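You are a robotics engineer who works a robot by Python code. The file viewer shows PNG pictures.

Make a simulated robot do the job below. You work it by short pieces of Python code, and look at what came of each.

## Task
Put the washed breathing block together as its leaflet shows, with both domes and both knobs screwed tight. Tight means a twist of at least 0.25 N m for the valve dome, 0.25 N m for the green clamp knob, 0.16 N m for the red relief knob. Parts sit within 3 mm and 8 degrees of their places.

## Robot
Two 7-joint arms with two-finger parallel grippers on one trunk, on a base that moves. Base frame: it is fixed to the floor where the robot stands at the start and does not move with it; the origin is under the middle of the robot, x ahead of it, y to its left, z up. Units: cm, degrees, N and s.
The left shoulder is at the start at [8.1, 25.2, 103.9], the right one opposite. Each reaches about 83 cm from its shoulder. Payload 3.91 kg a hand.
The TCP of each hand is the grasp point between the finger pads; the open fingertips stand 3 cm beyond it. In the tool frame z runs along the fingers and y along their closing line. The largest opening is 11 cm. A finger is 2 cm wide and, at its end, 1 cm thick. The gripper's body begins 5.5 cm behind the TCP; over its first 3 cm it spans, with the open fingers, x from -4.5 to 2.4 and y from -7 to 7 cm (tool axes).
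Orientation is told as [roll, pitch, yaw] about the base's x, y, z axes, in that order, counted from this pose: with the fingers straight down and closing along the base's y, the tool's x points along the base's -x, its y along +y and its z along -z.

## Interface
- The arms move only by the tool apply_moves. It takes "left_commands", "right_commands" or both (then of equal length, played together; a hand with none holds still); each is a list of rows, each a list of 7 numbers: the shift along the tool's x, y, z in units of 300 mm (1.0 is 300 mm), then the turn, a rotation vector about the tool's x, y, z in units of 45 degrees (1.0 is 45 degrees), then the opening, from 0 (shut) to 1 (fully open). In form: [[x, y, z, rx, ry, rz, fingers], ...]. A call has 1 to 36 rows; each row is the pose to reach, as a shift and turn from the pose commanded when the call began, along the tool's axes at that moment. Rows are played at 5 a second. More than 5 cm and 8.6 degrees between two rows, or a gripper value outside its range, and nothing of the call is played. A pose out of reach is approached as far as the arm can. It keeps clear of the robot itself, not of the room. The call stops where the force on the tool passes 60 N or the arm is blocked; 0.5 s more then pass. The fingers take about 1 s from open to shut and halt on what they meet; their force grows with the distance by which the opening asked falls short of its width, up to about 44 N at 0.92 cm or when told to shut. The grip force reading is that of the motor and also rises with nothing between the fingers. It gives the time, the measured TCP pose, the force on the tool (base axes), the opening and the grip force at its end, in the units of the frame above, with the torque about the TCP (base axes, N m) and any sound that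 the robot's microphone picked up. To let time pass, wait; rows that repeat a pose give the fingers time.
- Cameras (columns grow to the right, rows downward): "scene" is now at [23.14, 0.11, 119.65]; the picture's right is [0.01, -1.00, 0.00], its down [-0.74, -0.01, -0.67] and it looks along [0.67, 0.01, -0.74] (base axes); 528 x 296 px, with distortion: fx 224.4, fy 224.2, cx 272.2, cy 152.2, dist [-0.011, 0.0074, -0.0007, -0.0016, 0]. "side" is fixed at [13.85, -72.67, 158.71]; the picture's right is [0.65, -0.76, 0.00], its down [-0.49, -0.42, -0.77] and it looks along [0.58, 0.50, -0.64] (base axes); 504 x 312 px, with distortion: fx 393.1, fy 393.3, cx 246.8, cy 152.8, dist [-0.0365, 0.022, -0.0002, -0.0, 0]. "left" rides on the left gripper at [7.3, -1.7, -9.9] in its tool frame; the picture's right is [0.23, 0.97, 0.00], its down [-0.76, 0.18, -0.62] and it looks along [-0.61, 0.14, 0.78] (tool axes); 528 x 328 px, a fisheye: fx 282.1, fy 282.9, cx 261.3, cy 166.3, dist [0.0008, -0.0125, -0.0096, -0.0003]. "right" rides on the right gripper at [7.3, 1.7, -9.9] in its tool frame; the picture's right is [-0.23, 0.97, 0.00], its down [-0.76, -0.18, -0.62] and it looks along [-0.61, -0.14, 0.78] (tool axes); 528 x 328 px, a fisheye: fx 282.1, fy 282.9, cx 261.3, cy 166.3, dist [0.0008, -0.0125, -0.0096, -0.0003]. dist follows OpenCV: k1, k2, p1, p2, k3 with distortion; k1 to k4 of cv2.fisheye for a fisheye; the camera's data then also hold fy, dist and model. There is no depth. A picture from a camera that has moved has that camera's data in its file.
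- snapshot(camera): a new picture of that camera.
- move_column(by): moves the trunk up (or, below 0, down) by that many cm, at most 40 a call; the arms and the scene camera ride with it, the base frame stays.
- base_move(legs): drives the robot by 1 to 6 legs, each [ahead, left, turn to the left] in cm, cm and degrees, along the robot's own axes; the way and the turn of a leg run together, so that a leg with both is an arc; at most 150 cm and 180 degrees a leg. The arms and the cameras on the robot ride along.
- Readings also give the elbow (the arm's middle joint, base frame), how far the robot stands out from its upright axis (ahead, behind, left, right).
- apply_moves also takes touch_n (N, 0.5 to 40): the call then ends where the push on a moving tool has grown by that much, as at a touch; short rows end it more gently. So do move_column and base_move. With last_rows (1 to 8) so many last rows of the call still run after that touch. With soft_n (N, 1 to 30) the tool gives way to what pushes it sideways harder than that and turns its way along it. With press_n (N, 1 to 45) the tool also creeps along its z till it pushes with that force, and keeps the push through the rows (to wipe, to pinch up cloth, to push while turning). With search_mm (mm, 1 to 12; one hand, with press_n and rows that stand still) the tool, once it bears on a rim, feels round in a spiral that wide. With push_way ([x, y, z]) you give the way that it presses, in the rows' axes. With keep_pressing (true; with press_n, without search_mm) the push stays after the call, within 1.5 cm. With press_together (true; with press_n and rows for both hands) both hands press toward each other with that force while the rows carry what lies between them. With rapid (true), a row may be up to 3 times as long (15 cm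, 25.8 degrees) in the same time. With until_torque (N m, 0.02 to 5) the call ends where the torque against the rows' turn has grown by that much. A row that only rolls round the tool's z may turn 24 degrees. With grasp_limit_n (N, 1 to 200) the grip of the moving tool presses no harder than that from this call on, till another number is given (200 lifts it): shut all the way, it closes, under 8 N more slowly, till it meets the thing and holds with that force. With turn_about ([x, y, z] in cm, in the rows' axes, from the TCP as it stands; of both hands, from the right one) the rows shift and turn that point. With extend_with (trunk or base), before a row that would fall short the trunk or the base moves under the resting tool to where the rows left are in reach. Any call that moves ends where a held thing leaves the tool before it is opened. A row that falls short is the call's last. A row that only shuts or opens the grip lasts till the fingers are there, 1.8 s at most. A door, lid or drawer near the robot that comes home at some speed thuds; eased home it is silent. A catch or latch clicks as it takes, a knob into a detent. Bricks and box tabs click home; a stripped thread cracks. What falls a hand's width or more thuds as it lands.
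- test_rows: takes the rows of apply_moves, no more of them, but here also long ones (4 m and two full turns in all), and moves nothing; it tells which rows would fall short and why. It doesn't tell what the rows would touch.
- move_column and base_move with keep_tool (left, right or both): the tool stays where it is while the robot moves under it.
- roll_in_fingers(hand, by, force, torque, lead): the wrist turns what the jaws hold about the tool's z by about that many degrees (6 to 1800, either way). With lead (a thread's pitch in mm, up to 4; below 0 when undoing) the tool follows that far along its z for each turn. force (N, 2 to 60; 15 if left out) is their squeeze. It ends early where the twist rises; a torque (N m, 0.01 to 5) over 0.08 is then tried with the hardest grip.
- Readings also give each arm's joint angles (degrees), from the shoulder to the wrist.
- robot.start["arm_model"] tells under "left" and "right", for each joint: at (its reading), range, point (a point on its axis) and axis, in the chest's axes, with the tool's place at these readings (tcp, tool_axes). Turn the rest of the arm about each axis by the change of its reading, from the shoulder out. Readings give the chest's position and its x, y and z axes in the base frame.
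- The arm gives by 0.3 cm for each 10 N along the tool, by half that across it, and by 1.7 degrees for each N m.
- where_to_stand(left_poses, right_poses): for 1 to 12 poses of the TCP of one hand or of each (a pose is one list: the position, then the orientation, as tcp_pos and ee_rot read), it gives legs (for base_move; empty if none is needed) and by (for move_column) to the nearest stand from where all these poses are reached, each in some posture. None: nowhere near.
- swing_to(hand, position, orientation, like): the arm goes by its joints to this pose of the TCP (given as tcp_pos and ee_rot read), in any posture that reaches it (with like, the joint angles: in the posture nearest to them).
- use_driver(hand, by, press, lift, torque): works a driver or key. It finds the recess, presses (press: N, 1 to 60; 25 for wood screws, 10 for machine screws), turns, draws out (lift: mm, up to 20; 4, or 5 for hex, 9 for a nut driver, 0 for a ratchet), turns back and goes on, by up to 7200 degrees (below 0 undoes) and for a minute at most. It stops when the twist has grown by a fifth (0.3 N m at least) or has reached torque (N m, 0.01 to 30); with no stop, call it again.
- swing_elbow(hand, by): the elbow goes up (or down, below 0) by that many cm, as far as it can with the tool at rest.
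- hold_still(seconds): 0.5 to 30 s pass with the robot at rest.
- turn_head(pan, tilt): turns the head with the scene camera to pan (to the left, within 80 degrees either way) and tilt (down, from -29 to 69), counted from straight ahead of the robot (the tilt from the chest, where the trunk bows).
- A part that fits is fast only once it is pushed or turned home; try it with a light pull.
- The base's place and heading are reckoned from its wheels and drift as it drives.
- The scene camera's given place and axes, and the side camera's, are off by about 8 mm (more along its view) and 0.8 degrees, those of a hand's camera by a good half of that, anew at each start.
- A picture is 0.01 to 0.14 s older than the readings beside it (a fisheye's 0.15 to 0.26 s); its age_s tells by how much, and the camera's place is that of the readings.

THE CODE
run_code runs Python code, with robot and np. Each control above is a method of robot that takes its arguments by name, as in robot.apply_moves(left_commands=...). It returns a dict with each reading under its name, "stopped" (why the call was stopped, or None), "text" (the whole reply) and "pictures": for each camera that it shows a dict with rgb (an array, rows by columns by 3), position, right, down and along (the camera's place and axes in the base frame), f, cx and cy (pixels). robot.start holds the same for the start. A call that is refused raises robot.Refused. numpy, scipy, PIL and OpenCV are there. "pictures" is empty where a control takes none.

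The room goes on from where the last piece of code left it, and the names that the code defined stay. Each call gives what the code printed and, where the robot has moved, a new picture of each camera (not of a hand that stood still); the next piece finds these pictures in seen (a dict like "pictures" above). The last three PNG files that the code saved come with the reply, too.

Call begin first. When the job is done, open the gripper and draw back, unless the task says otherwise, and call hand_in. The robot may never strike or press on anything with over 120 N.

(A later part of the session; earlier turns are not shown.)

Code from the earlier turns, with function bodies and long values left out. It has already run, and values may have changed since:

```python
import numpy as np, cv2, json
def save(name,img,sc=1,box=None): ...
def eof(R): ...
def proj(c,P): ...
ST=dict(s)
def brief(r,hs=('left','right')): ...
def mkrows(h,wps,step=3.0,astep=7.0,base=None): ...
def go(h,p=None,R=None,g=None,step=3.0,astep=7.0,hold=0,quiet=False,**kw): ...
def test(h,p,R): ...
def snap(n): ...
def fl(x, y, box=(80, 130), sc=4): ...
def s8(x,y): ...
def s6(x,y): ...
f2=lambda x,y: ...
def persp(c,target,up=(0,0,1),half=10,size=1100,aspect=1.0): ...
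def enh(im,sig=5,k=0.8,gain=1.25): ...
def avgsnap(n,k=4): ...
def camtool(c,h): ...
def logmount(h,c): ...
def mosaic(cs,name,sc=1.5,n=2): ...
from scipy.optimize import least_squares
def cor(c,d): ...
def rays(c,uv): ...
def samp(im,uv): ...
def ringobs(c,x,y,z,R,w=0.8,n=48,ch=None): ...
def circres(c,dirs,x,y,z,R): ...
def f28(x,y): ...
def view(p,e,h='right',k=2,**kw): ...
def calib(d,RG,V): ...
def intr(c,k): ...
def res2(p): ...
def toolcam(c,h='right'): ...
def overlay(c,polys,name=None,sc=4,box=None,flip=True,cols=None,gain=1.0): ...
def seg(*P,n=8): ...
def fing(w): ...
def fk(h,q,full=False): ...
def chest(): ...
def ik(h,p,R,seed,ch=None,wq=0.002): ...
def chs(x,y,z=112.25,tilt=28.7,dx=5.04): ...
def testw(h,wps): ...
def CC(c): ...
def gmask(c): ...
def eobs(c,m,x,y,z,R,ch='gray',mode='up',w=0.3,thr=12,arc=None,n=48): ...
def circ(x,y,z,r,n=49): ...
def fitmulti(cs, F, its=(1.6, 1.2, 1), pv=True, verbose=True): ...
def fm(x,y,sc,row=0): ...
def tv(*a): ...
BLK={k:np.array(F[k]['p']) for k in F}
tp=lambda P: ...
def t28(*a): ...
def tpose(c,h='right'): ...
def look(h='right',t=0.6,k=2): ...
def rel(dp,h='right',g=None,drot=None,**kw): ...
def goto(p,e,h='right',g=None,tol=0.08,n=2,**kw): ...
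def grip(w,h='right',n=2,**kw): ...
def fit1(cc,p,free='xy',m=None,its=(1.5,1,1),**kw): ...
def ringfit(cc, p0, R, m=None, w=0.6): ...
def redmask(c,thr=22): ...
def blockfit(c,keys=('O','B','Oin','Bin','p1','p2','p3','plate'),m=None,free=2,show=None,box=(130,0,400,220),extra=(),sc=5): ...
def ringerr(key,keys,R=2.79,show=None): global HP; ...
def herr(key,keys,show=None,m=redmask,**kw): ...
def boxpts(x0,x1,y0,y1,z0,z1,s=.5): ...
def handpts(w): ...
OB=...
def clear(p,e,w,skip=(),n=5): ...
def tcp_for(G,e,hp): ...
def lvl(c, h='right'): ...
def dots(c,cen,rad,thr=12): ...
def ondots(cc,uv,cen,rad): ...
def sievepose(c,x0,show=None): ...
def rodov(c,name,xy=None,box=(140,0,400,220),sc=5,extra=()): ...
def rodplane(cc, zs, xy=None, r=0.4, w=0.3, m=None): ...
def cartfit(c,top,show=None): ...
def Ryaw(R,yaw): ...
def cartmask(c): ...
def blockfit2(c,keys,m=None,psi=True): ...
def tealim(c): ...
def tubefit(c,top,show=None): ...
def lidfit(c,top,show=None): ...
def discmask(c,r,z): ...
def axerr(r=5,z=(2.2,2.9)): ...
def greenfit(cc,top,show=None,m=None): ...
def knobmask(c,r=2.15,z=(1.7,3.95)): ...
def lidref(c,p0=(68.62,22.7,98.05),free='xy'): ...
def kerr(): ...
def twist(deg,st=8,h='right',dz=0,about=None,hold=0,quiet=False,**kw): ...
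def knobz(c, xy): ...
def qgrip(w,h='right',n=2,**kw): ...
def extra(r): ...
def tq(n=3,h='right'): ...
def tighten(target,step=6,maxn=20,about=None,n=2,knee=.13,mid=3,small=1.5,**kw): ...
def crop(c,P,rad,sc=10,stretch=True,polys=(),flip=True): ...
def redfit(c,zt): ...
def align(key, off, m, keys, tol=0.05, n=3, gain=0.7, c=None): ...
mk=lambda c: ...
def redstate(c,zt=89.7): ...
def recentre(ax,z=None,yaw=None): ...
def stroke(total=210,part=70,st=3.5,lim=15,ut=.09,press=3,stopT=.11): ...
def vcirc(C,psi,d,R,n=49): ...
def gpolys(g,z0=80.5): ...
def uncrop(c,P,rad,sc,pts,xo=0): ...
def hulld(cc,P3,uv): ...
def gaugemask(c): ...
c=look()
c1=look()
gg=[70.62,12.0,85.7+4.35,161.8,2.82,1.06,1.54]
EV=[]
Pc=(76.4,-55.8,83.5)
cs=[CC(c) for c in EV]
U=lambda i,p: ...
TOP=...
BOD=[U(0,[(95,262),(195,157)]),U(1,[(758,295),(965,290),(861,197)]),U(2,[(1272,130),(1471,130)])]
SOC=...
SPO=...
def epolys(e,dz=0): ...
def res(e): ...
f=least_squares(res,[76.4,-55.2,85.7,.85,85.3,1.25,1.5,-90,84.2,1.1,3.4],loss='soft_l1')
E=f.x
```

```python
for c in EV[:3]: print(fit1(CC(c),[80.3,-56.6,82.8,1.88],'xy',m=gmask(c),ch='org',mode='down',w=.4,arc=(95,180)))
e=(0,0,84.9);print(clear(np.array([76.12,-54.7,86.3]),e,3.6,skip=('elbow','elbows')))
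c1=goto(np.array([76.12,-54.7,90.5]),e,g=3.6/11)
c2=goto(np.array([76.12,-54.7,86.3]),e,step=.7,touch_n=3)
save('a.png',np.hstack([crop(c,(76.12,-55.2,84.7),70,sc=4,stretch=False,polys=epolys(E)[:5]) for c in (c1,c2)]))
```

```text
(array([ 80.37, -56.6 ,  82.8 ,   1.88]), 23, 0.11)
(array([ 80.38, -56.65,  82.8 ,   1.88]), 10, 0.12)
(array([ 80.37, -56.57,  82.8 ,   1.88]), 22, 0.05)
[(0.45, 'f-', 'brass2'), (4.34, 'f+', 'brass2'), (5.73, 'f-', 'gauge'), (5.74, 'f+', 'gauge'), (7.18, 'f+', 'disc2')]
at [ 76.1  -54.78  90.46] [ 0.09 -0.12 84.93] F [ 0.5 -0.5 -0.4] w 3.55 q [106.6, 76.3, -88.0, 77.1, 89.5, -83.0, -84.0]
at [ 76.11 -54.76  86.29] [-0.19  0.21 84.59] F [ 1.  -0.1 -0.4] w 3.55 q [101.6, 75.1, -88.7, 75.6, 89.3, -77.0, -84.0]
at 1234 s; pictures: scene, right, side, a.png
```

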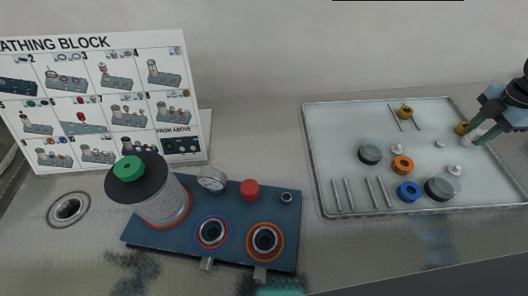

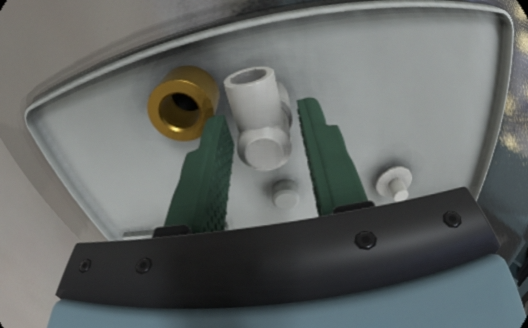

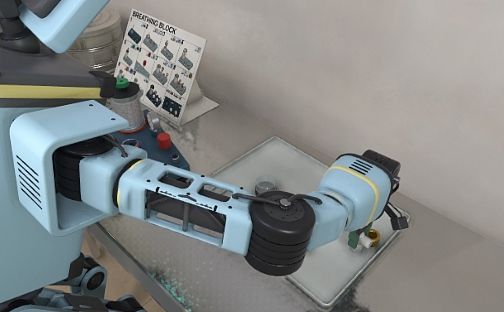

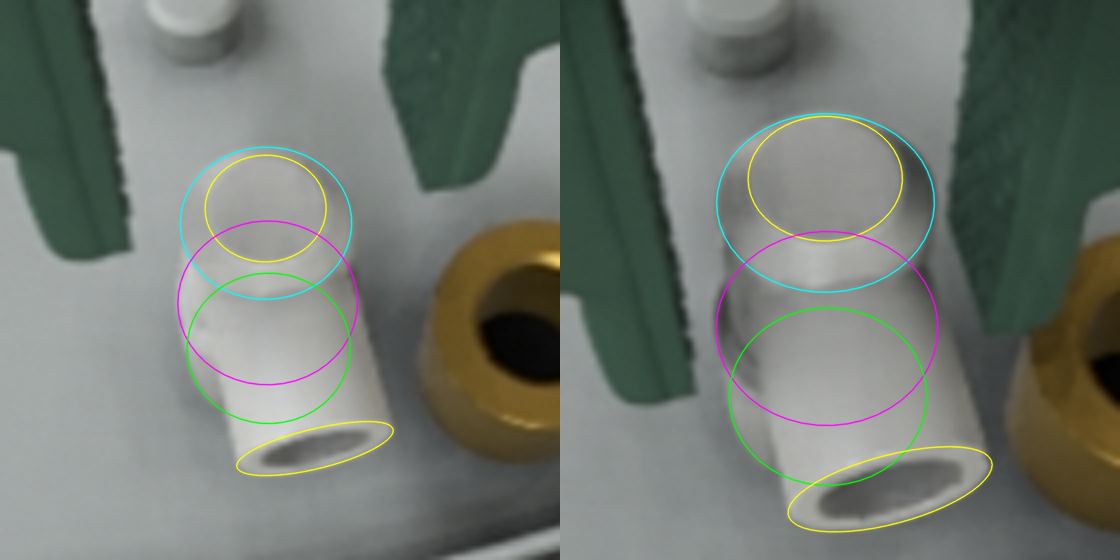

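```python
grip(3.0);grip(0,grasp_limit_n=12);grip(0,grasp_limit_n=35);c0=look();print(c0['tcp'],eof(c0['R']),c0['F'],c0['w']);zg=c0['tcp'][2]
c=goto(np.array([*c0['tcp'][:2],95]),eof(c0['R']),step=1.2)
eoff=(np.array([E[0],E[1],80.5])-c0['tcp'])@c0['R'];print(eoff)
def E_at(c,off,dpsi):
    e=E.copy();P=c['tcp']+c['R']@np.array([off[0],off[1],2.]);e[:2]=P[:2];e[7]=eof(c['R'])[2]+dpsi;return epolys(e,c['tcp'][2]-zg)[:5]
dpsi=E[7]-eof(c0['R'])[2];print(dpsi)
save('a.png',np.hstack([crop(cq,cq['tcp']+cq['R']@[.5,0,1.6],70,sc=4,stretch=False,polys=E_at(cq,eoff,dpsi)) for cq in (c0,c)]))
```

```text
right pos [76.17, -54.7, 86.27] rot [-0.2, 0.2, 84.7] F [1.1, -0.2, 0.2] T [-0.01, 0.01, 0.04] w 3.03 gf 0.0 q [101.6, 75.1, -88.7, 75.6, 89.3, -77.0, -84.0]
t 1234.5 stopped None ["right joints allow a turn about the tool's z of: [250.0, -80.0]"]
right pos [76.17, -54.7, 86.27] rot [-0.2, 0.2, 84.7] F [0.1, 0.4, 0.1] T [0.0, 0.0, 0.0] w 2.41 gf 9.2 q [101.6, 75.1, -88.7, 75.6, 89.3, -77.0, -84.0]
t 1235.7 stopped None ["right joints allow a turn about the tool's z of: [250.0, -80.0]"]
right pos [76.17, -54.7, 86.27] rot [-0.2, 0.2, 84.7] F [0.2, 0.0, -0.2] T [0.02, 0.04, 0.0] w 2.35 gf 32.6 q [101.6, 75.1, -88.7, 75.6, 89.3, -77.0, -84.0]
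t 1236.2 stopped None ["right joints allow a turn about the tool's z of: [250.0, -80.0]"]
[ 76.11 -54.76  86.3 ] [-0.19  0.21 84.59] [-1.  -0.1 -0.1] 2.35
at [ 76.15 -54.88  95.02] [-0.21  0.17 84.68] F [ 1.   0.4 -0.7] w 2.35 q [108.6, 77.0, -82.5, 78.1, 88.1, -90.1, -83.6]
[-0.07  0.01  5.79]
-179.868146363579
at 1241 s; pictures: scene, right, side, a.png
```

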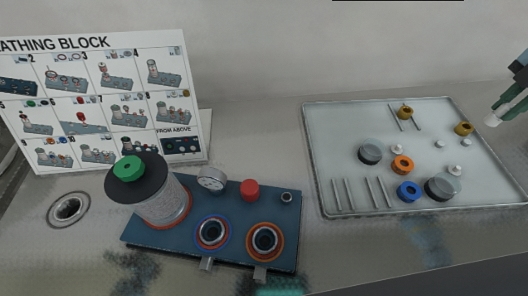

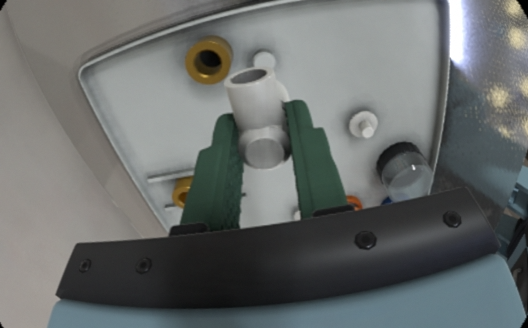

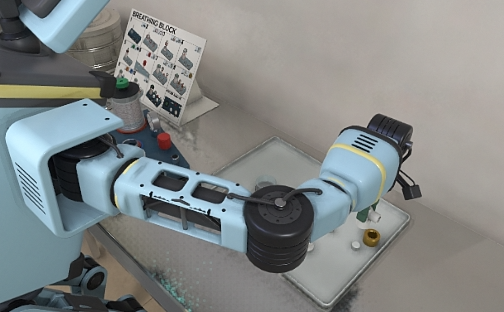

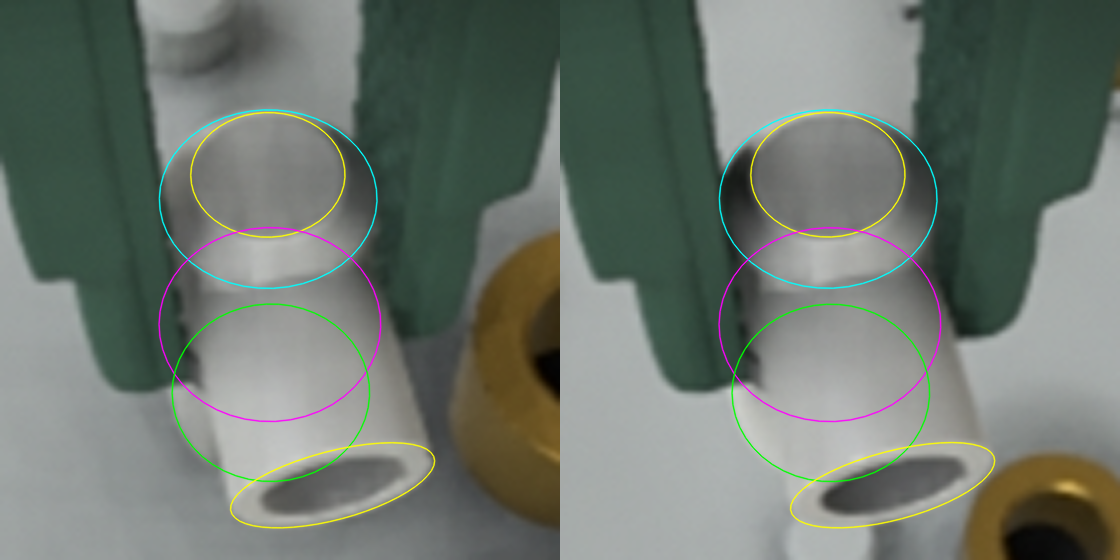

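```python
OB['elbow']=(76.12,-54.7,1.0,82.5);OB.pop('elbows');OB['brass2']=(80.37,-56.6,1.9,82.85)
print(clear(np.array([65.9,-2.33,90.7]),(0,0,71.8),3.6,skip=('p3',)))
go('right',np.array([70,-25,99.]),(0,0,78),quiet=True)
c=goto(np.array([65.9,-2.33,97.]),(0,0,71.8))
def elbowmask(c):
    m=np.zeros((328,528),np.uint8);tc=toolcam(c)
    P=np.vstack([vcirc((0,0,1.65),0,s,1.3) for s in(0,3.5)]);cv2.fillConvexPoly(m,cv2.convexHull(proj(tc,P).astype(np.int32)),1)
    return np.maximum(m,discmask(c,1.7,(0.3,6)))
EK=('O','B','Oin','Bin')
x=blockfit(c,keys=EK+('p3',),m=elbowmask(c),show='a.png',box=(170,0,480,200),sc=4,extra=[circ(*(c['tcp']+c['R']@[-.05,0,5.8]),1.51)])
x2=blockfit2(c,EK,m=elbowmask(c))
```

```text
[(4.37, 'f+', 'O'), (5.03, 'f-', 'p2'), (5.05, 'f+', 'p2'), (7.57, 'carr', 'p2'), (7.87, 'palm', 'p2')]
at [65.93 -2.33 96.95] [-0.16  0.02 71.57] F [-0.5 -0.8 -1. ] w 2.35 q [116.9, 27.2, -88.3, 122.8, 91.7, -91.3, 24.1]
block shift [0.241, -0.114, 0.0] [('O', 41), ('B', 25), ('Oin', 48), ('Bin', 48)] 0.48
block [0.23, -0.107, 0.04] [('O', 41), ('B', 25), ('Oin', 48), ('Bin', 48)] 0.47
at 1247 s; pictures: scene, right, side, a.png
```

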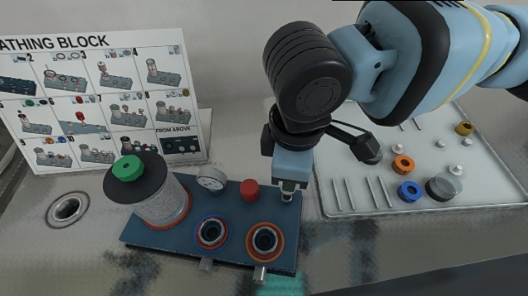

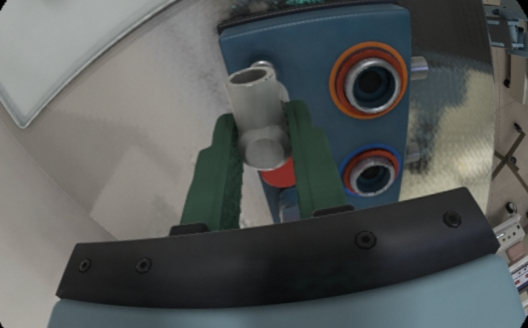

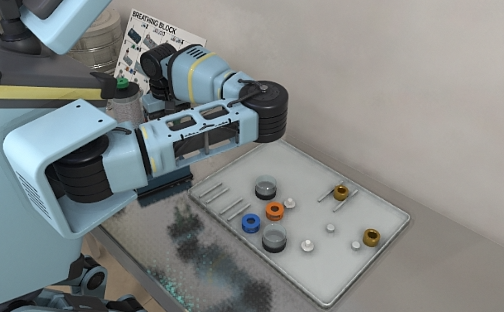

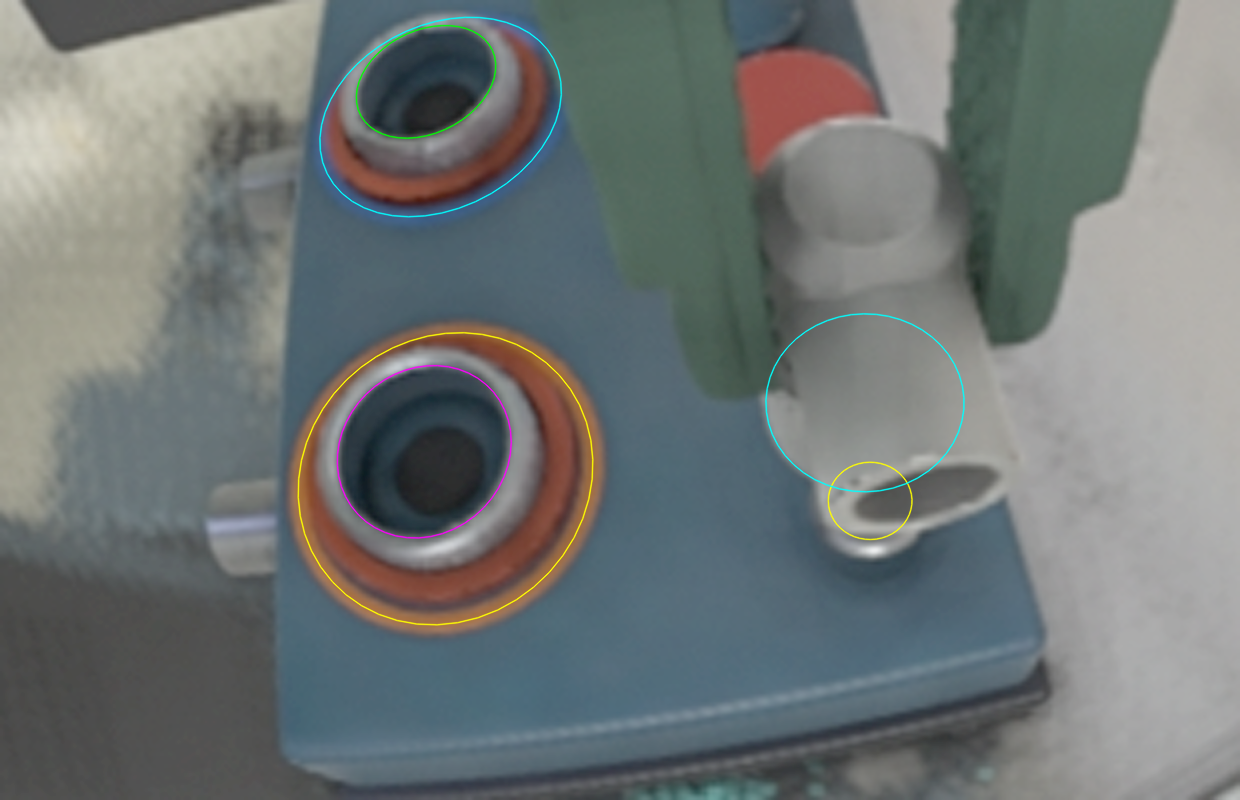

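```python
c=goto(np.array([65.97,-2.4,93.05]),(0,0,71.8),step=.8,touch_n=4)
eo=(-.05,0.01,5.8)
c,err=align('p3',eo,elbowmask,EK,c=c,tol=.06)
r=rel((0,0,-2.6),step=.075,touch_n=5)
c,err=align('p3',eo,elbowmask,EK,n=0);print(c['F'],c['T'])
```

```text
at [65.79 -2.38 93.  ] [-0.11  0.05 72.16] F [ 1.3 -0.6 -0.5] w 2.35 q [112.7, 27.5, -91.7, 122.7, 85.8, -89.0, 23.4]
block shift [0.06, 0.068, 0.0] [('O', 43), ('B', 19), ('Oin', 48), ('Bin', 9)] 0.58
  err [0.011, 0.159] tcp [65.79 -2.38 93.  ]
block shift [0.159, 0.001, 0.0] [('O', 43), ('B', 19), ('Oin', 48), ('Bin', 10)] 0.59
  err [0.001, 0.007] tcp [65.9  -2.3  92.96]
right pos [65.95, -2.28, 90.76] rot [-0.1, 0.1, 72.1] F [-0.1, 0.9, 0.7] T [-0.03, 0.09, -0.02] w 2.35 gf 32.4 q [110.3, 27.1, -93.5, 121.9, 82.5, -87.7, 23.2]
t 1260.6 stopped stopped in row 35 (right hand): the force on the tool changed by as much as was asked; the commanded pose now lies on the row's line, as far along as the tool got ["right joints allow a turn about the tool's z of: [150.0, -190.0]", 'heard: snap', "stopped in row 35 (right hand): the force on the tool changed by as much as was asked; the commanded pose now lies on the row's line, as far along as the tool got"]
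block shift [0.115, 0.124, 0.0] [('O', 34), ('B', 8), ('Oin', 48)] 0.7
  err [-0.073, 0.098] tcp [65.94 -2.26 90.77]
[ 0.5  3.6 -0.3] [-0.22  0.11 -0.03]
at 1261 s; pictures: scene, right, side
```

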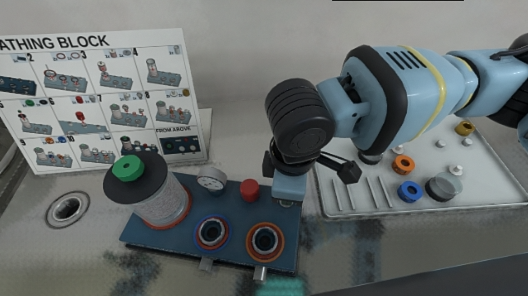

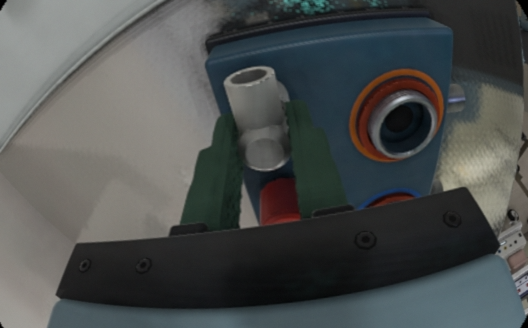

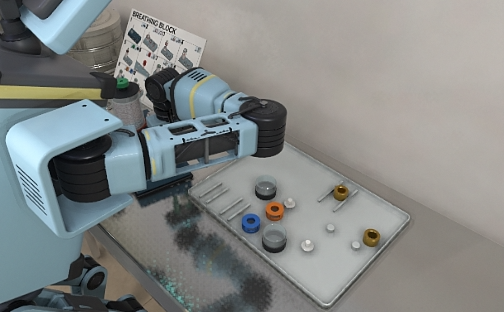

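```python
r=rel((0,0,-.7),step=.05,touch_n=10,quiet=True);print(ST['right_tcp_pos'],extra(r))
r=rel((0,0,.5),step=.04,touch_n=3.5,quiet=True);print(ST['right_tcp_pos'],extra(r))
r=grip(3.8)
r=rel((0,0,7),step=1.5,quiet=True);c1=look()
x=blockfit(c1,keys=EK);E2=E.copy();E2[:2]=BLK['p3'][:2]+x[:2];E2[7]=-108.2
OB['p3']=(65.9,-2.3,1.55,90.5);OB['spout']=(65.25,-4.3,1.6,90.2)
c2=goto(np.array([64,3,99.]),(0,0,0))
x=blockfit(c2,keys=EK);E3=E2.copy();E3[:2]=BLK['p3'][:2]+x[:2]
save('a.png',np.hstack([crop(cq,(65.6,-3,88),56,sc=5,stretch=False,polys=epolys(e_,4.38)[:5]) for cq,e_ in ((c1,E2),(c2,E3))]))
```

```text
[65.95, -2.28, 90.76] ["stopped in row 10 (right hand): the force on the tool changed by as much as was asked; the commanded pose now lies on the row's line, as far along as the tool got"]
[65.96, -2.28, 90.76] ["stopped in row 4 (right hand): the force on the tool changed by as much as was asked; the commanded pose now lies on the row's line, as far along as the tool got"]
right pos [65.95, -2.19, 90.63] rot [-0.1, 0.1, 72.1] F [0.2, 0.8, -0.3] T [-0.02, 0.01, 0.0] w 3.85 gf 0.1 q [110.2, 27.1, -93.3, 121.7, 82.5, -87.8, 22.9]
t 1265.8 stopped None ["right joints allow a turn about the tool's z of: [150.0, -190.0]"]
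block shift [0.207, -0.059, 0.0] [('O', 40), ('B', 19), ('Oin', 48), ('Bin', 26)] 0.44
at [64.03  2.98 98.96] [ 0.11 -0.09 -0.08] F [-0.2  0.   0.4] w 3.85 q [119.1, 17.4, -86.9, 119.3, 94.7, -92.0, 102.4]
block shift [0.266, -0.046, 0.0] [('O', 16), ('B', 30), ('Oin', 23), ('Bin', 38)] 0.41
at 1271 s; pictures: scene, right, side, a.png
```

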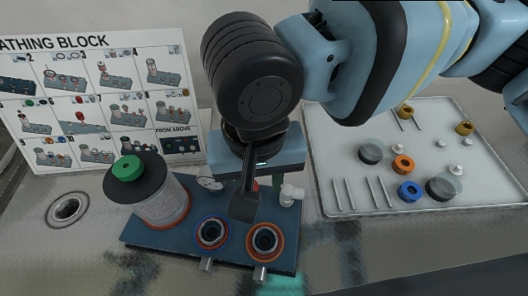

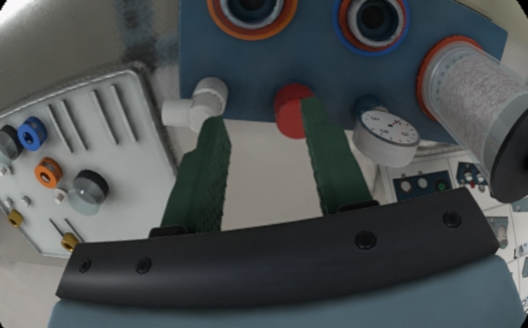

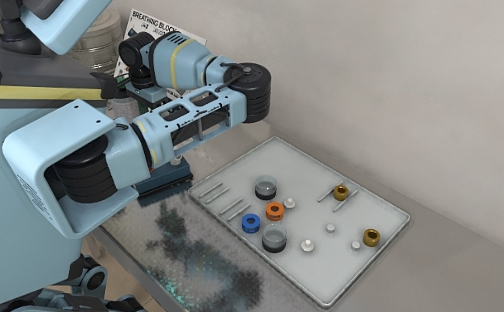

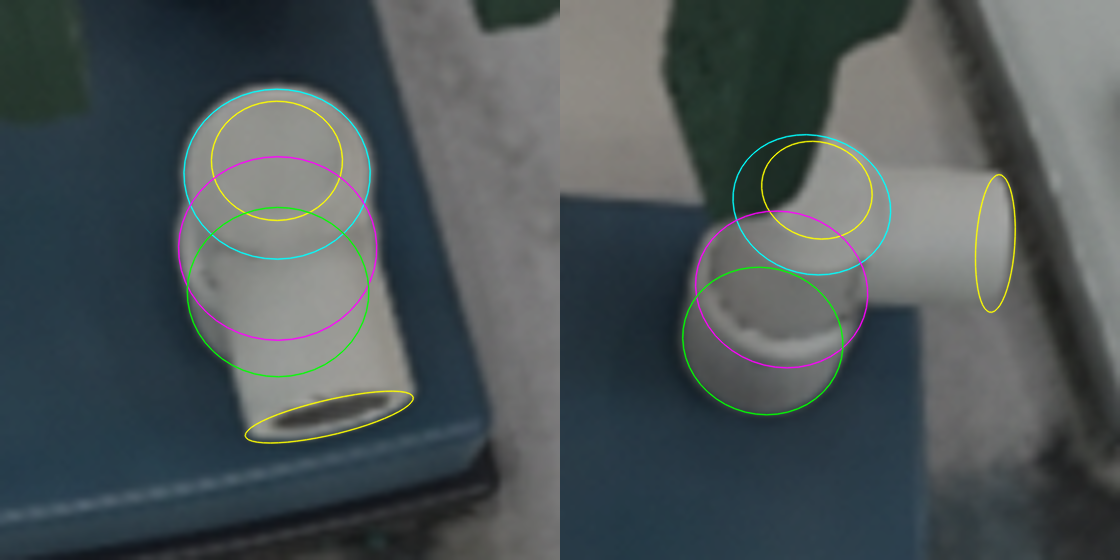

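```python
OB['O']=(58.48,3.33,2.45,86.05);OB['B']=(61.7,13.2,2.45,86.05);OB['can']=(68.78,22.53,4.85,98.1);OB['green']=(68.78,22.53,1.95,100.85)
for yaw in (0,40,70,110,160): print(yaw,clear(np.array([58.5,3.3,92.]),(0,0,yaw),6))
BV=[]
for p,e in (((58.5,3.3,92.5),(0,0,10)),((58.5,3.3,92.5),(0,0,80))):
    BV.append(goto(np.array(p),e,g=6/11,touch_n=5))
xs=[blockfit(c,keys=EK) for c in BV]
save('a.png',np.hstack([crop(c,(58.5,3.3,85.5),60,sc=6,stretch=True,polys=[circ(*(BLK['Oin'][:2]+x[:2]),86.03,1.97),circ(*(BLK['Oin'][:2]+x[:2]),84.8,1.97),circ(*(BLK['Oin'][:2]+x[:2]),84.8,1.1)]) for c,x in zip(BV,xs)]))
save('b.png',np.hstack([crop(c,(58.5,3.3,85.5),60,sc=6,stretch=True) for c in BV]))
```

```text
0 [(3.0, 'f+', 'O'), (3.01, 'f-', 'O'), (4.81, 'f+', 'B'), (5.04, 'f-', 'p3'), (5.08, 'f-', 'spout')]
40 [(2.99, 'f+', 'O'), (3.01, 'f-', 'O'), (3.27, 'f-', 'p3'), (4.27, 'f-', 'spout'), (5.77, 'f-', 'p2')]
70 [(3.0, 'f+', 'O'), (3.01, 'f-', 'O'), (3.29, 'f-', 'p3'), (4.17, 'f-', 'p2'), (4.43, 'f-', 'spout')]
110 [(3.0, 'f+', 'O'), (3.0, 'f-', 'O'), (3.91, 'f-', 'p2'), (5.31, 'f-', 'p3'), (5.92, 'f-', 'B')]
160 [(3.0, 'f+', 'O'), (3.0, 'f-', 'O'), (4.89, 'f-', 'B'), (5.81, 'f-', 'p2'), (6.32, 'f+', 'p3')]
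at [58.56  3.31 92.41] [-0.03 -0.05 10.17] F [ 0.3 -0.4 -0.2] w 5.96 q [113.2, 14.8, -94.2, 127.5, 84.9, -87.7, 102.9]
at [58.58  3.39 92.56] [ 0.14 -0.07 80.  ] F [ 0.5 -0.2  0.5] w 5.96 q [115.4, 14.6, -95.7, 127.3, 86.2, -85.5, 33.0]
block shift [0.274, 0.034, 0.0] [('O', 42), ('B', 24), ('Oin', 48), ('Bin', 35)] 0.59
block shift [0.178, 0.075, 0.0] [('O', 44), ('B', 33), ('Oin', 48), ('Bin', 30)] 0.71
at 1281 s; pictures: scene, right, side, a.png, b.png
```

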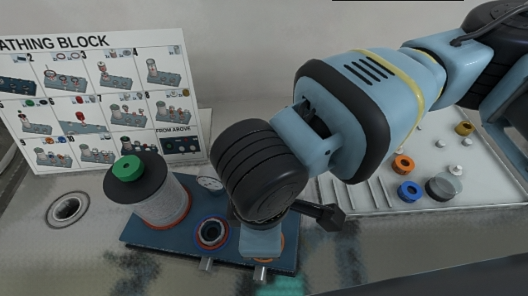

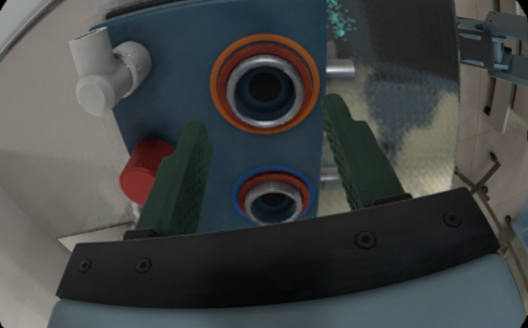

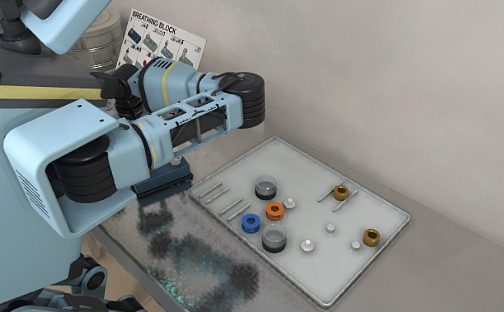

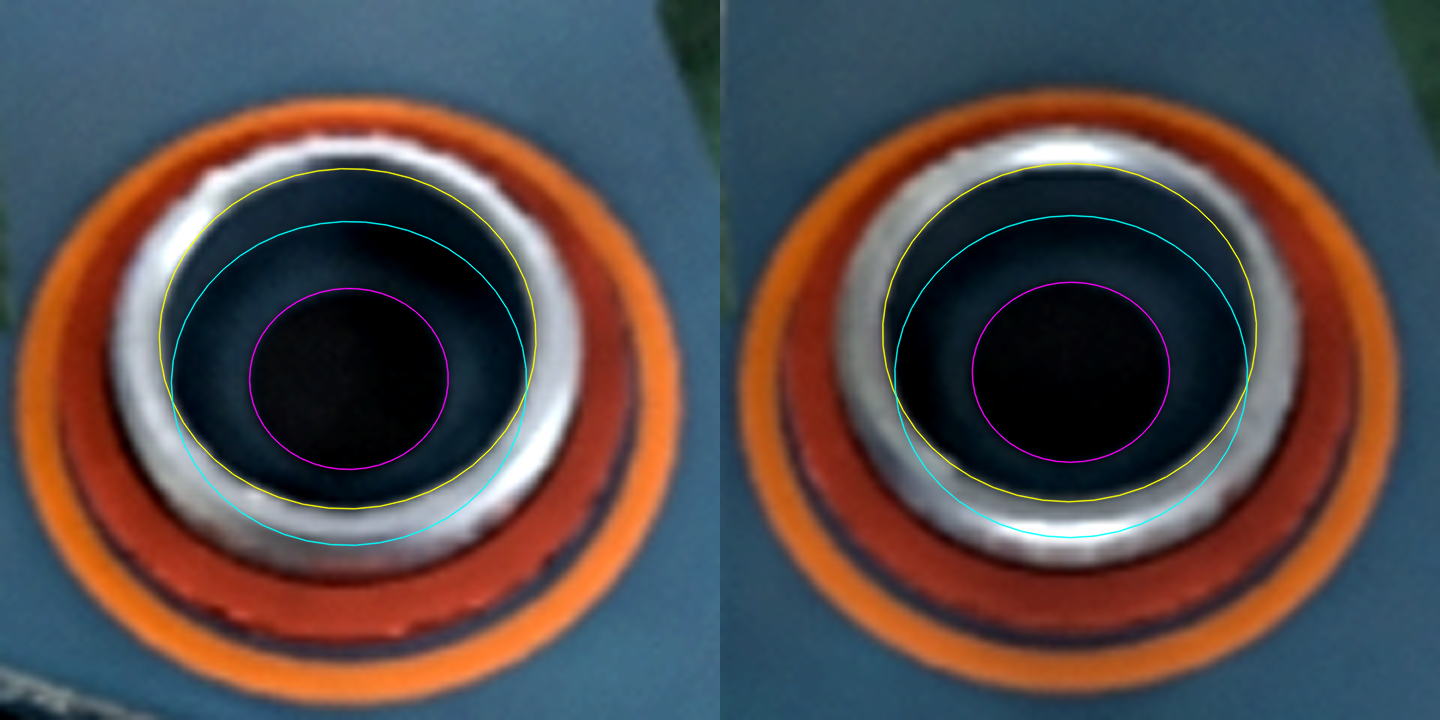

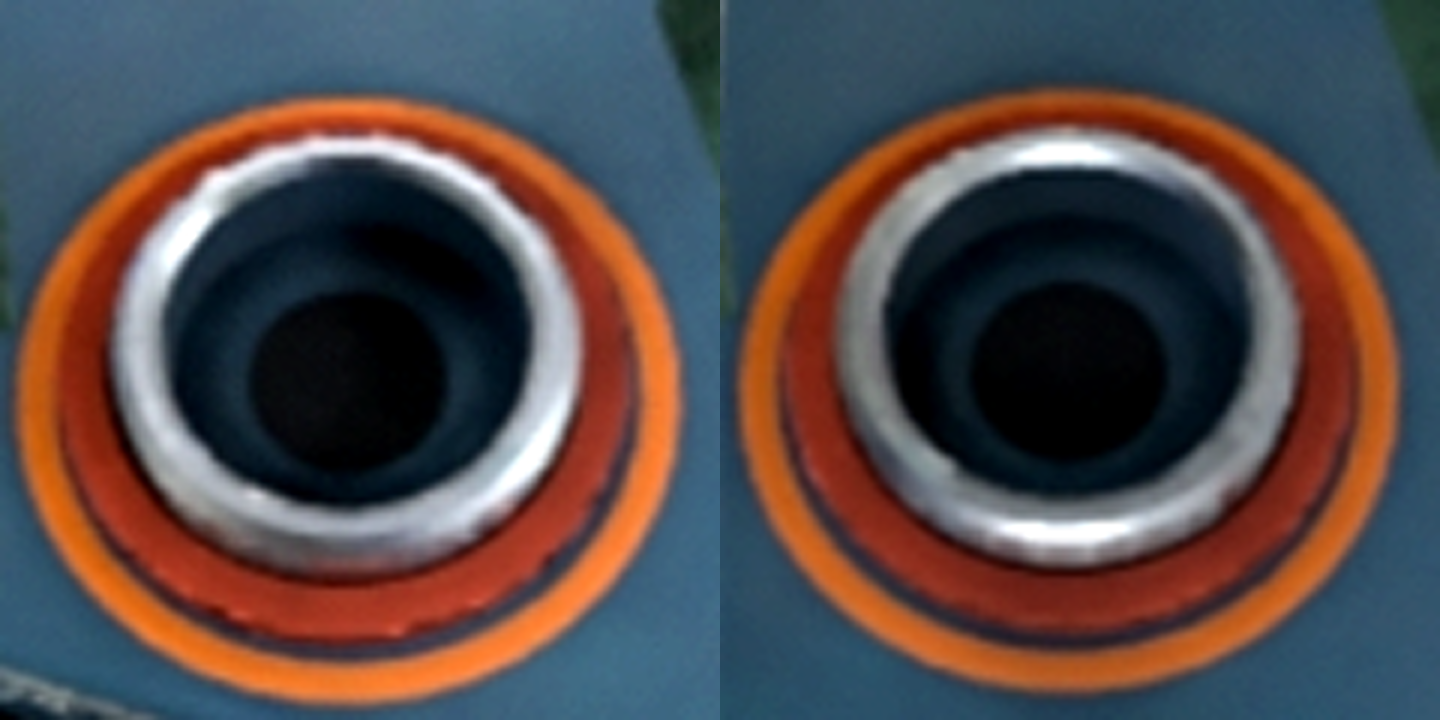

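```python
def brassfit(c,xy,z,show=None,m=None):
    cc=CC(c);m=gmask(c) if m is None else m
    o=fit1(cc,[*xy,z,1.86],'xy',m=m,ch='org',mode='down',w=.35,arc=(80,180))
    i=fit1(cc,[*o[0][:2],z,1.15],'xyr',m=m,ch='gray',mode='up',w=.3,thr=8)
    print('brass outer',o,'inner',i);return o[0],i[0]
rel((0,0,8),quiet=True)
go('right',np.array([70,-25,99.]),(0,0,100),g=5/11,quiet=True)
P0=np.array([80.37,-56.6]);e=(0,0,112)
print(clear(np.array([*P0,84.9]),e,5,skip=('brass2',)))
c1=goto(np.array([*P0,89]),e);o,i=brassfit(c1,P0,82.8);P0=.5*(P0+o[:2])
c2=goto(np.array([*P0,84.9]),e,step=.7,touch_n=3);o2,i2=brassfit(c2,P0,82.8)
save('a.png',np.hstack([crop(c,(*P0,82),60,sc=5,stretch=False,polys=[circ(*a),circ(*b),circ(*a[:2],80.5,1.86)]) for c,a,b in ((c1,o,i),(c2,o2,i2))]))
```

```text
[(1.35, 'f+', 'elbow'), (5.19, 'f-', 'elbow'), (6.78, 'carr', 'elbow'), (7.9, 'palm', 'elbow'), (8.26, 'f-', 'gauge')]
at [ 80.35 -56.62  88.95] [  0.13  -0.27 112.06] F [-0.3 -0.6 -0.1] w 5.05 q [106.7, 66.9, -88.6, 60.0, 90.6, -82.3, -119.0]
brass outer (array([ 80.3 , -56.57,  82.8 ,   1.86]), 26, 0.25) inner (array([ 80.32, -56.66,  82.8 ,   1.1 ]), 48, 0.86)
at [ 80.27 -56.58  84.91] [  0.32   0.14 112.07] F [ 0.1 -0.4  0.3] w 5.05 q [101.7, 65.4, -88.5, 58.0, 90.8, -77.4, -119.4]
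brass outer (array([ 80.24, -56.55,  82.8 ,   1.86]), 25, 0.41) inner (array([ 80.27, -56.67,  82.8 ,   1.1 ]), 48, 0.86)
at 1295 s; pictures: scene, right, side, a.png
```

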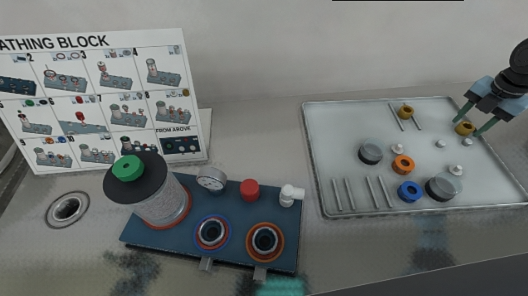

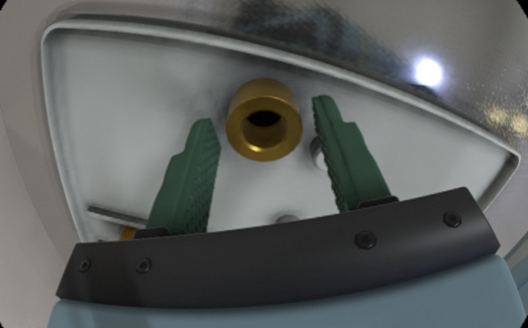

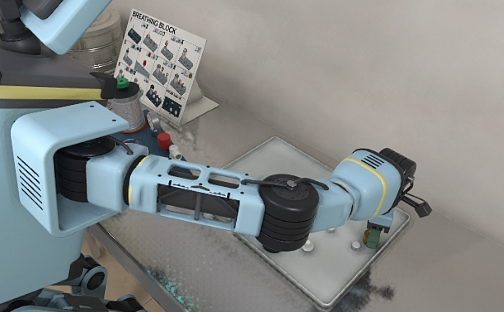

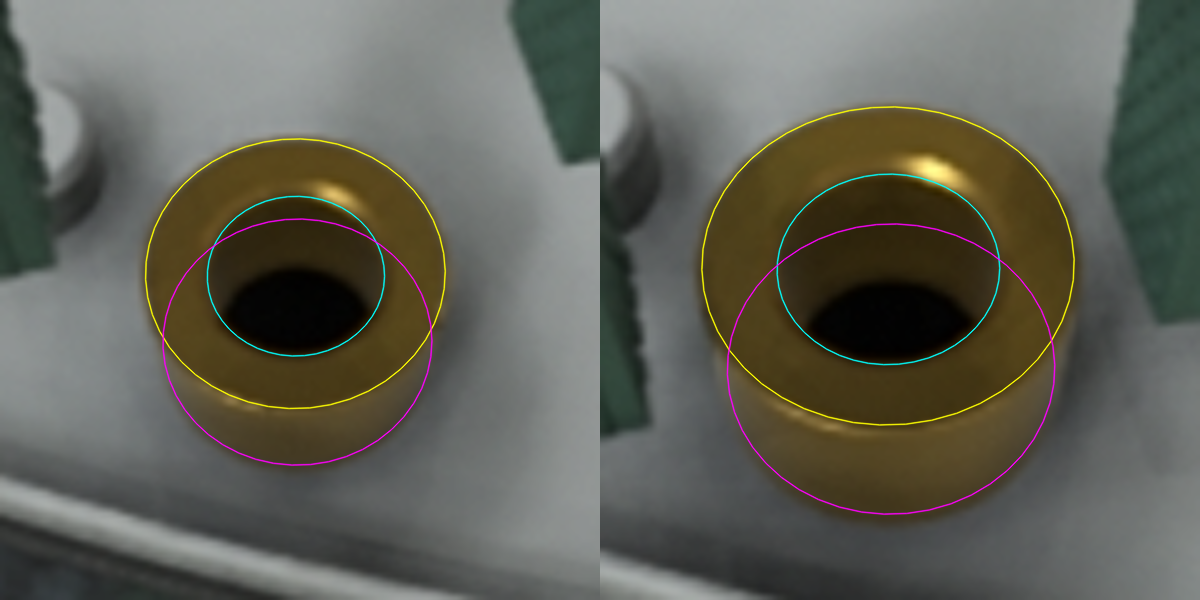

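```python
grip(4.3);grip(0,grasp_limit_n=15);c0=look();print(c0['tcp'],eof(c0['R']),c0['F'],c0['w']);zg=c0['tcp'][2]
c=goto(np.array([*c0['tcp'][:2],92]),eof(c0['R']),step=1.2);OB.pop('brass2')
def inhand(c,hz,h,r,ch='org',mode='down',show=None,w=.35,thr=12):
    # part's top hz below the TCP, height h, radius r: centre of top and bottom in tool xy
    tc=toolcam(c);L=lvl(c) if False else None
    t=c['tcp'];cc=CC(c);m=gmask(c)
    top=fit1(cc,[*t[:2],t[2]-hz,r],'xy',m=m,ch=ch,mode=mode,w=w,arc=(95,180),thr=thr)
    bot=fit1(cc,[*t[:2],t[2]-hz-h,r],'xy',m=m,ch=ch,mode=mode,w=w,arc=(0,75),thr=thr)
    a=(top[0][:3]-t)@c['R'];b=(bot[0][:3]-t)@c['R'];print('top',a,top[1:],'bot',b,bot[1:])
    if show: save(show,crop(c,t-[0,0,hz+h/2],70,sc=5,stretch=False,polys=[circ(*top[0]),circ(*bot[0])]))
    return a,b
inhand(c0,zg-82.8,2.3,1.9);a,b=inhand(c,zg-82.8,2.3,1.9,show='a.png')
```

```text
right pos [80.43, -56.39, 84.9] rot [0.3, 0.0, 112.1] F [-0.2, 0.7, -0.3] T [0.02, 0.05, 0.01] w 4.24 gf 0.0 q [101.7, 65.4, -88.5, 58.1, 90.7, -77.4, -119.2]
t 1295.7 stopped None ["right joints allow a turn about the tool's z of: [290.0, -50.0]"]
right pos [80.42, -56.4, 84.91] rot [0.3, 0.0, 112.1] F [-0.5, 0.0, 0.1] T [0.0, -0.03, -0.01] w 3.76 gf 12.6 q [101.7, 65.4, -88.5, 58.2, 90.7, -77.4, -119.2]
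t 1296.7 stopped None ["right joints allow a turn about the tool's z of: [290.0, -50.0]"]
[ 80.32 -56.48  84.89] [  0.29   0.14 112.07] [ 0.  -0.1 -0.6] 3.76
at [ 80.33 -56.47  91.95] [  0.36   0.12 112.06] F [ 0.5 -0.1 -1.2] w 3.76 q [110.9, 67.8, -89.2, 62.1, 89.9, -85.9, -117.7]
top [0.07 0.01 2.09] (15, 0.08) bot [0.06 0.01 4.39] (19, 0.48)
top [0.07 0.   2.09] (15, 0.17) bot [0.06 0.   4.39] (19, 0.3)
at 1300 s; pictures: scene, right, side, a.png
```

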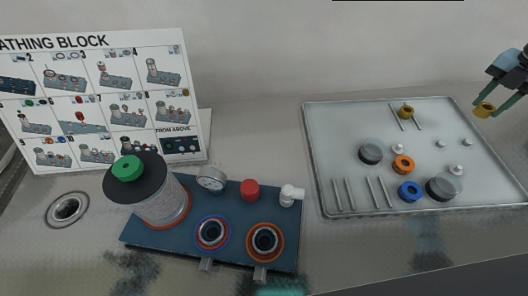

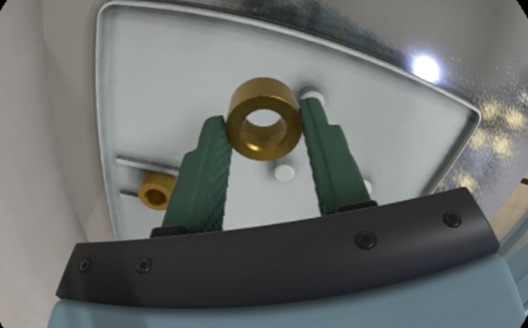

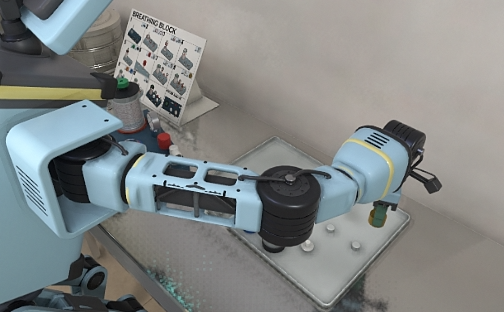

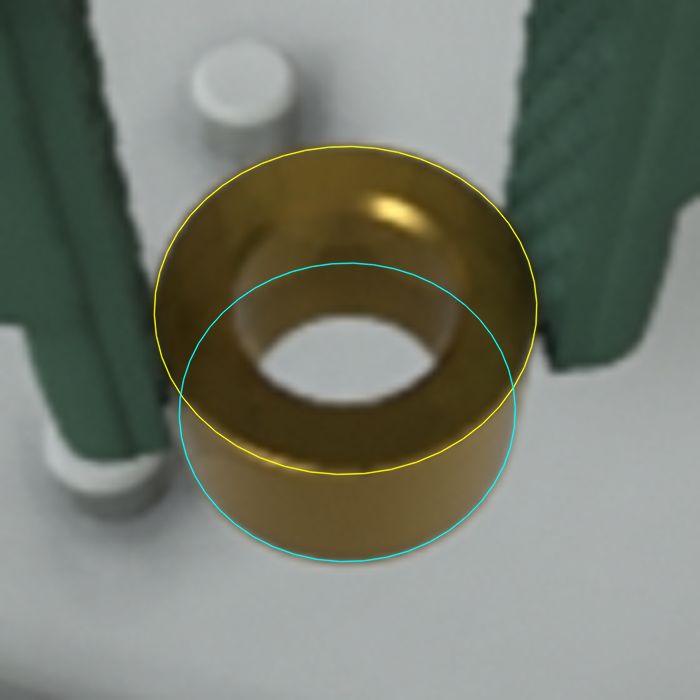

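```python
OB.pop('p1',None)
u=np.array([np.cos(np.radians(71.8)),np.sin(np.radians(71.8))])
for i,s in enumerate((-1.8,-.9,0,.9,1.8)): OB['ga%d'%i]=(*(np.array([70.62,12.0])+s*u),1.4,92.9)
for yaw in range(-10,130,10): print(yaw,clear(np.array([61.7,13.2,89.2]),(0,0,yaw),5.2,skip=('B','rod','plate'),n=3))
print(testw('right',[((70,-25,99),(0,0,80)),((58,5,99),(0,0,55)),((61.7,13.2,95),(0,0,53)),((61.7,13.2,89),(0,0,53))]))
```

```text
-10 [(-0.33, 'palm', 'can'), (2.12, 'box', 'can'), (2.32, 'carr', 'can')]
0 [(0.38, 'palm', 'can'), (1.53, 'box', 'can'), (2.68, 'carr', 'can')]
10 [(1.2, 'box', 'can'), (1.42, 'palm', 'can'), (2.66, 'flange', 'can')]
20 [(1.2, 'box', 'can'), (2.6, 'palm', 'can'), (2.79, 'flange', 'can')]
30 [(1.53, 'box', 'can'), (2.68, 'palm', 'ga0'), (3.11, 'flange', 'can')]
40 [(1.98, 'palm', 'ga0'), (2.07, 'box', 'can'), (2.34, 'palm', 'ga1')]
50 [(1.8, 'palm', 'ga0'), (1.85, 'palm', 'ga1'), (2.1, 'palm', 'ga2')]
60 [(1.8, 'palm', 'ga1'), (1.82, 'palm', 'ga2'), (1.83, 'palm', 'ga0')]
70 [(1.84, 'box', 'can'), (1.84, 'palm', 'ga2'), (1.85, 'palm', 'ga1')]
80 [(1.35, 'box', 'can'), (1.83, 'palm', 'ga0'), (1.86, 'palm', 'ga1')]
90 [(1.16, 'box', 'can'), (1.8, 'palm', 'ga0'), (1.82, 'palm', 'ga1')]
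100 [(0.93, 'palm', 'can'), (1.31, 'box', 'can'), (1.81, 'palm', 'ga1')]
110 [(0.01, 'palm', 'can'), (1.76, 'box', 'can'), (1.86, 'palm', 'ga3')]
120 [(-0.49, 'palm', 'can'), (2.06, 'palm', 'ga4'), (2.18, 'palm', 'ga3')]
every row is in reach
at 1300 s; pictures: scene, side
```

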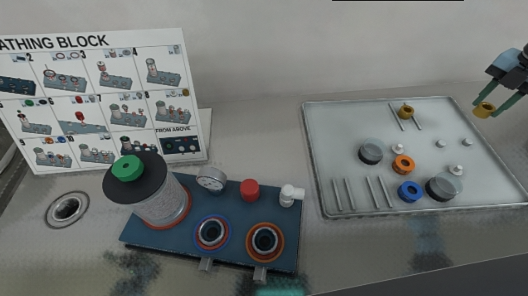

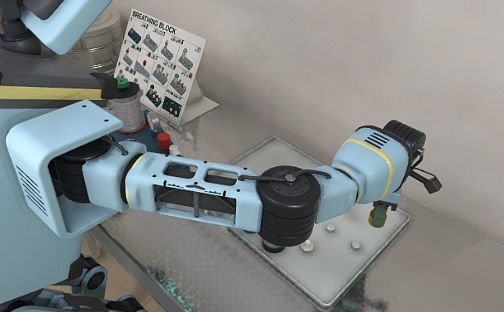

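```python
go('right',np.array([70,-25,99.]),(0,0,80),quiet=True)
go('right',np.array([59,3,99.]),(0,0,45),quiet=True)
c=goto(np.array([61.7,13.2,95.5]),(0,0,45),step=2,touch_n=5)
bm=lambda c:discmask(c,2.15,(1.9,4.6))
x=blockfit(c,keys=EK,m=bm(c))
c=goto(np.array([*(BLK['Bin'][:2]+x[:2]),90.9]),(0,0,45),step=1,touch_n=4)
x=blockfit(c,keys=EK,m=bm(c),show='a.png',box=(170,0,400,190),sc=5,extra=[circ(*(c['tcp']+c['R']@b),1.9)])
```

```text
at [61.8  13.05 95.51] [-0.36  0.11 45.13] F [ 0.7 -0.5 -1.1] w 3.76 q [117.3, -1.1, -91.8, 106.4, 90.9, -88.2, 62.5]
block shift [0.277, -0.184, 0.0] [('B', 31), ('Bin', 23)] 0.16
at [61.76 13.22 90.99] [-0.4   0.07 45.12] F [-1.1  0.2 -1.5] w 3.76 q [114.7, -1.5, -96.6, 105.7, 86.8, -84.4, 62.5]
block shift [0.158, -0.038, 0.0] [('B', 26), ('Oin', 9)] 0.21
at 1318 s; pictures: scene, right, side, a.png
```

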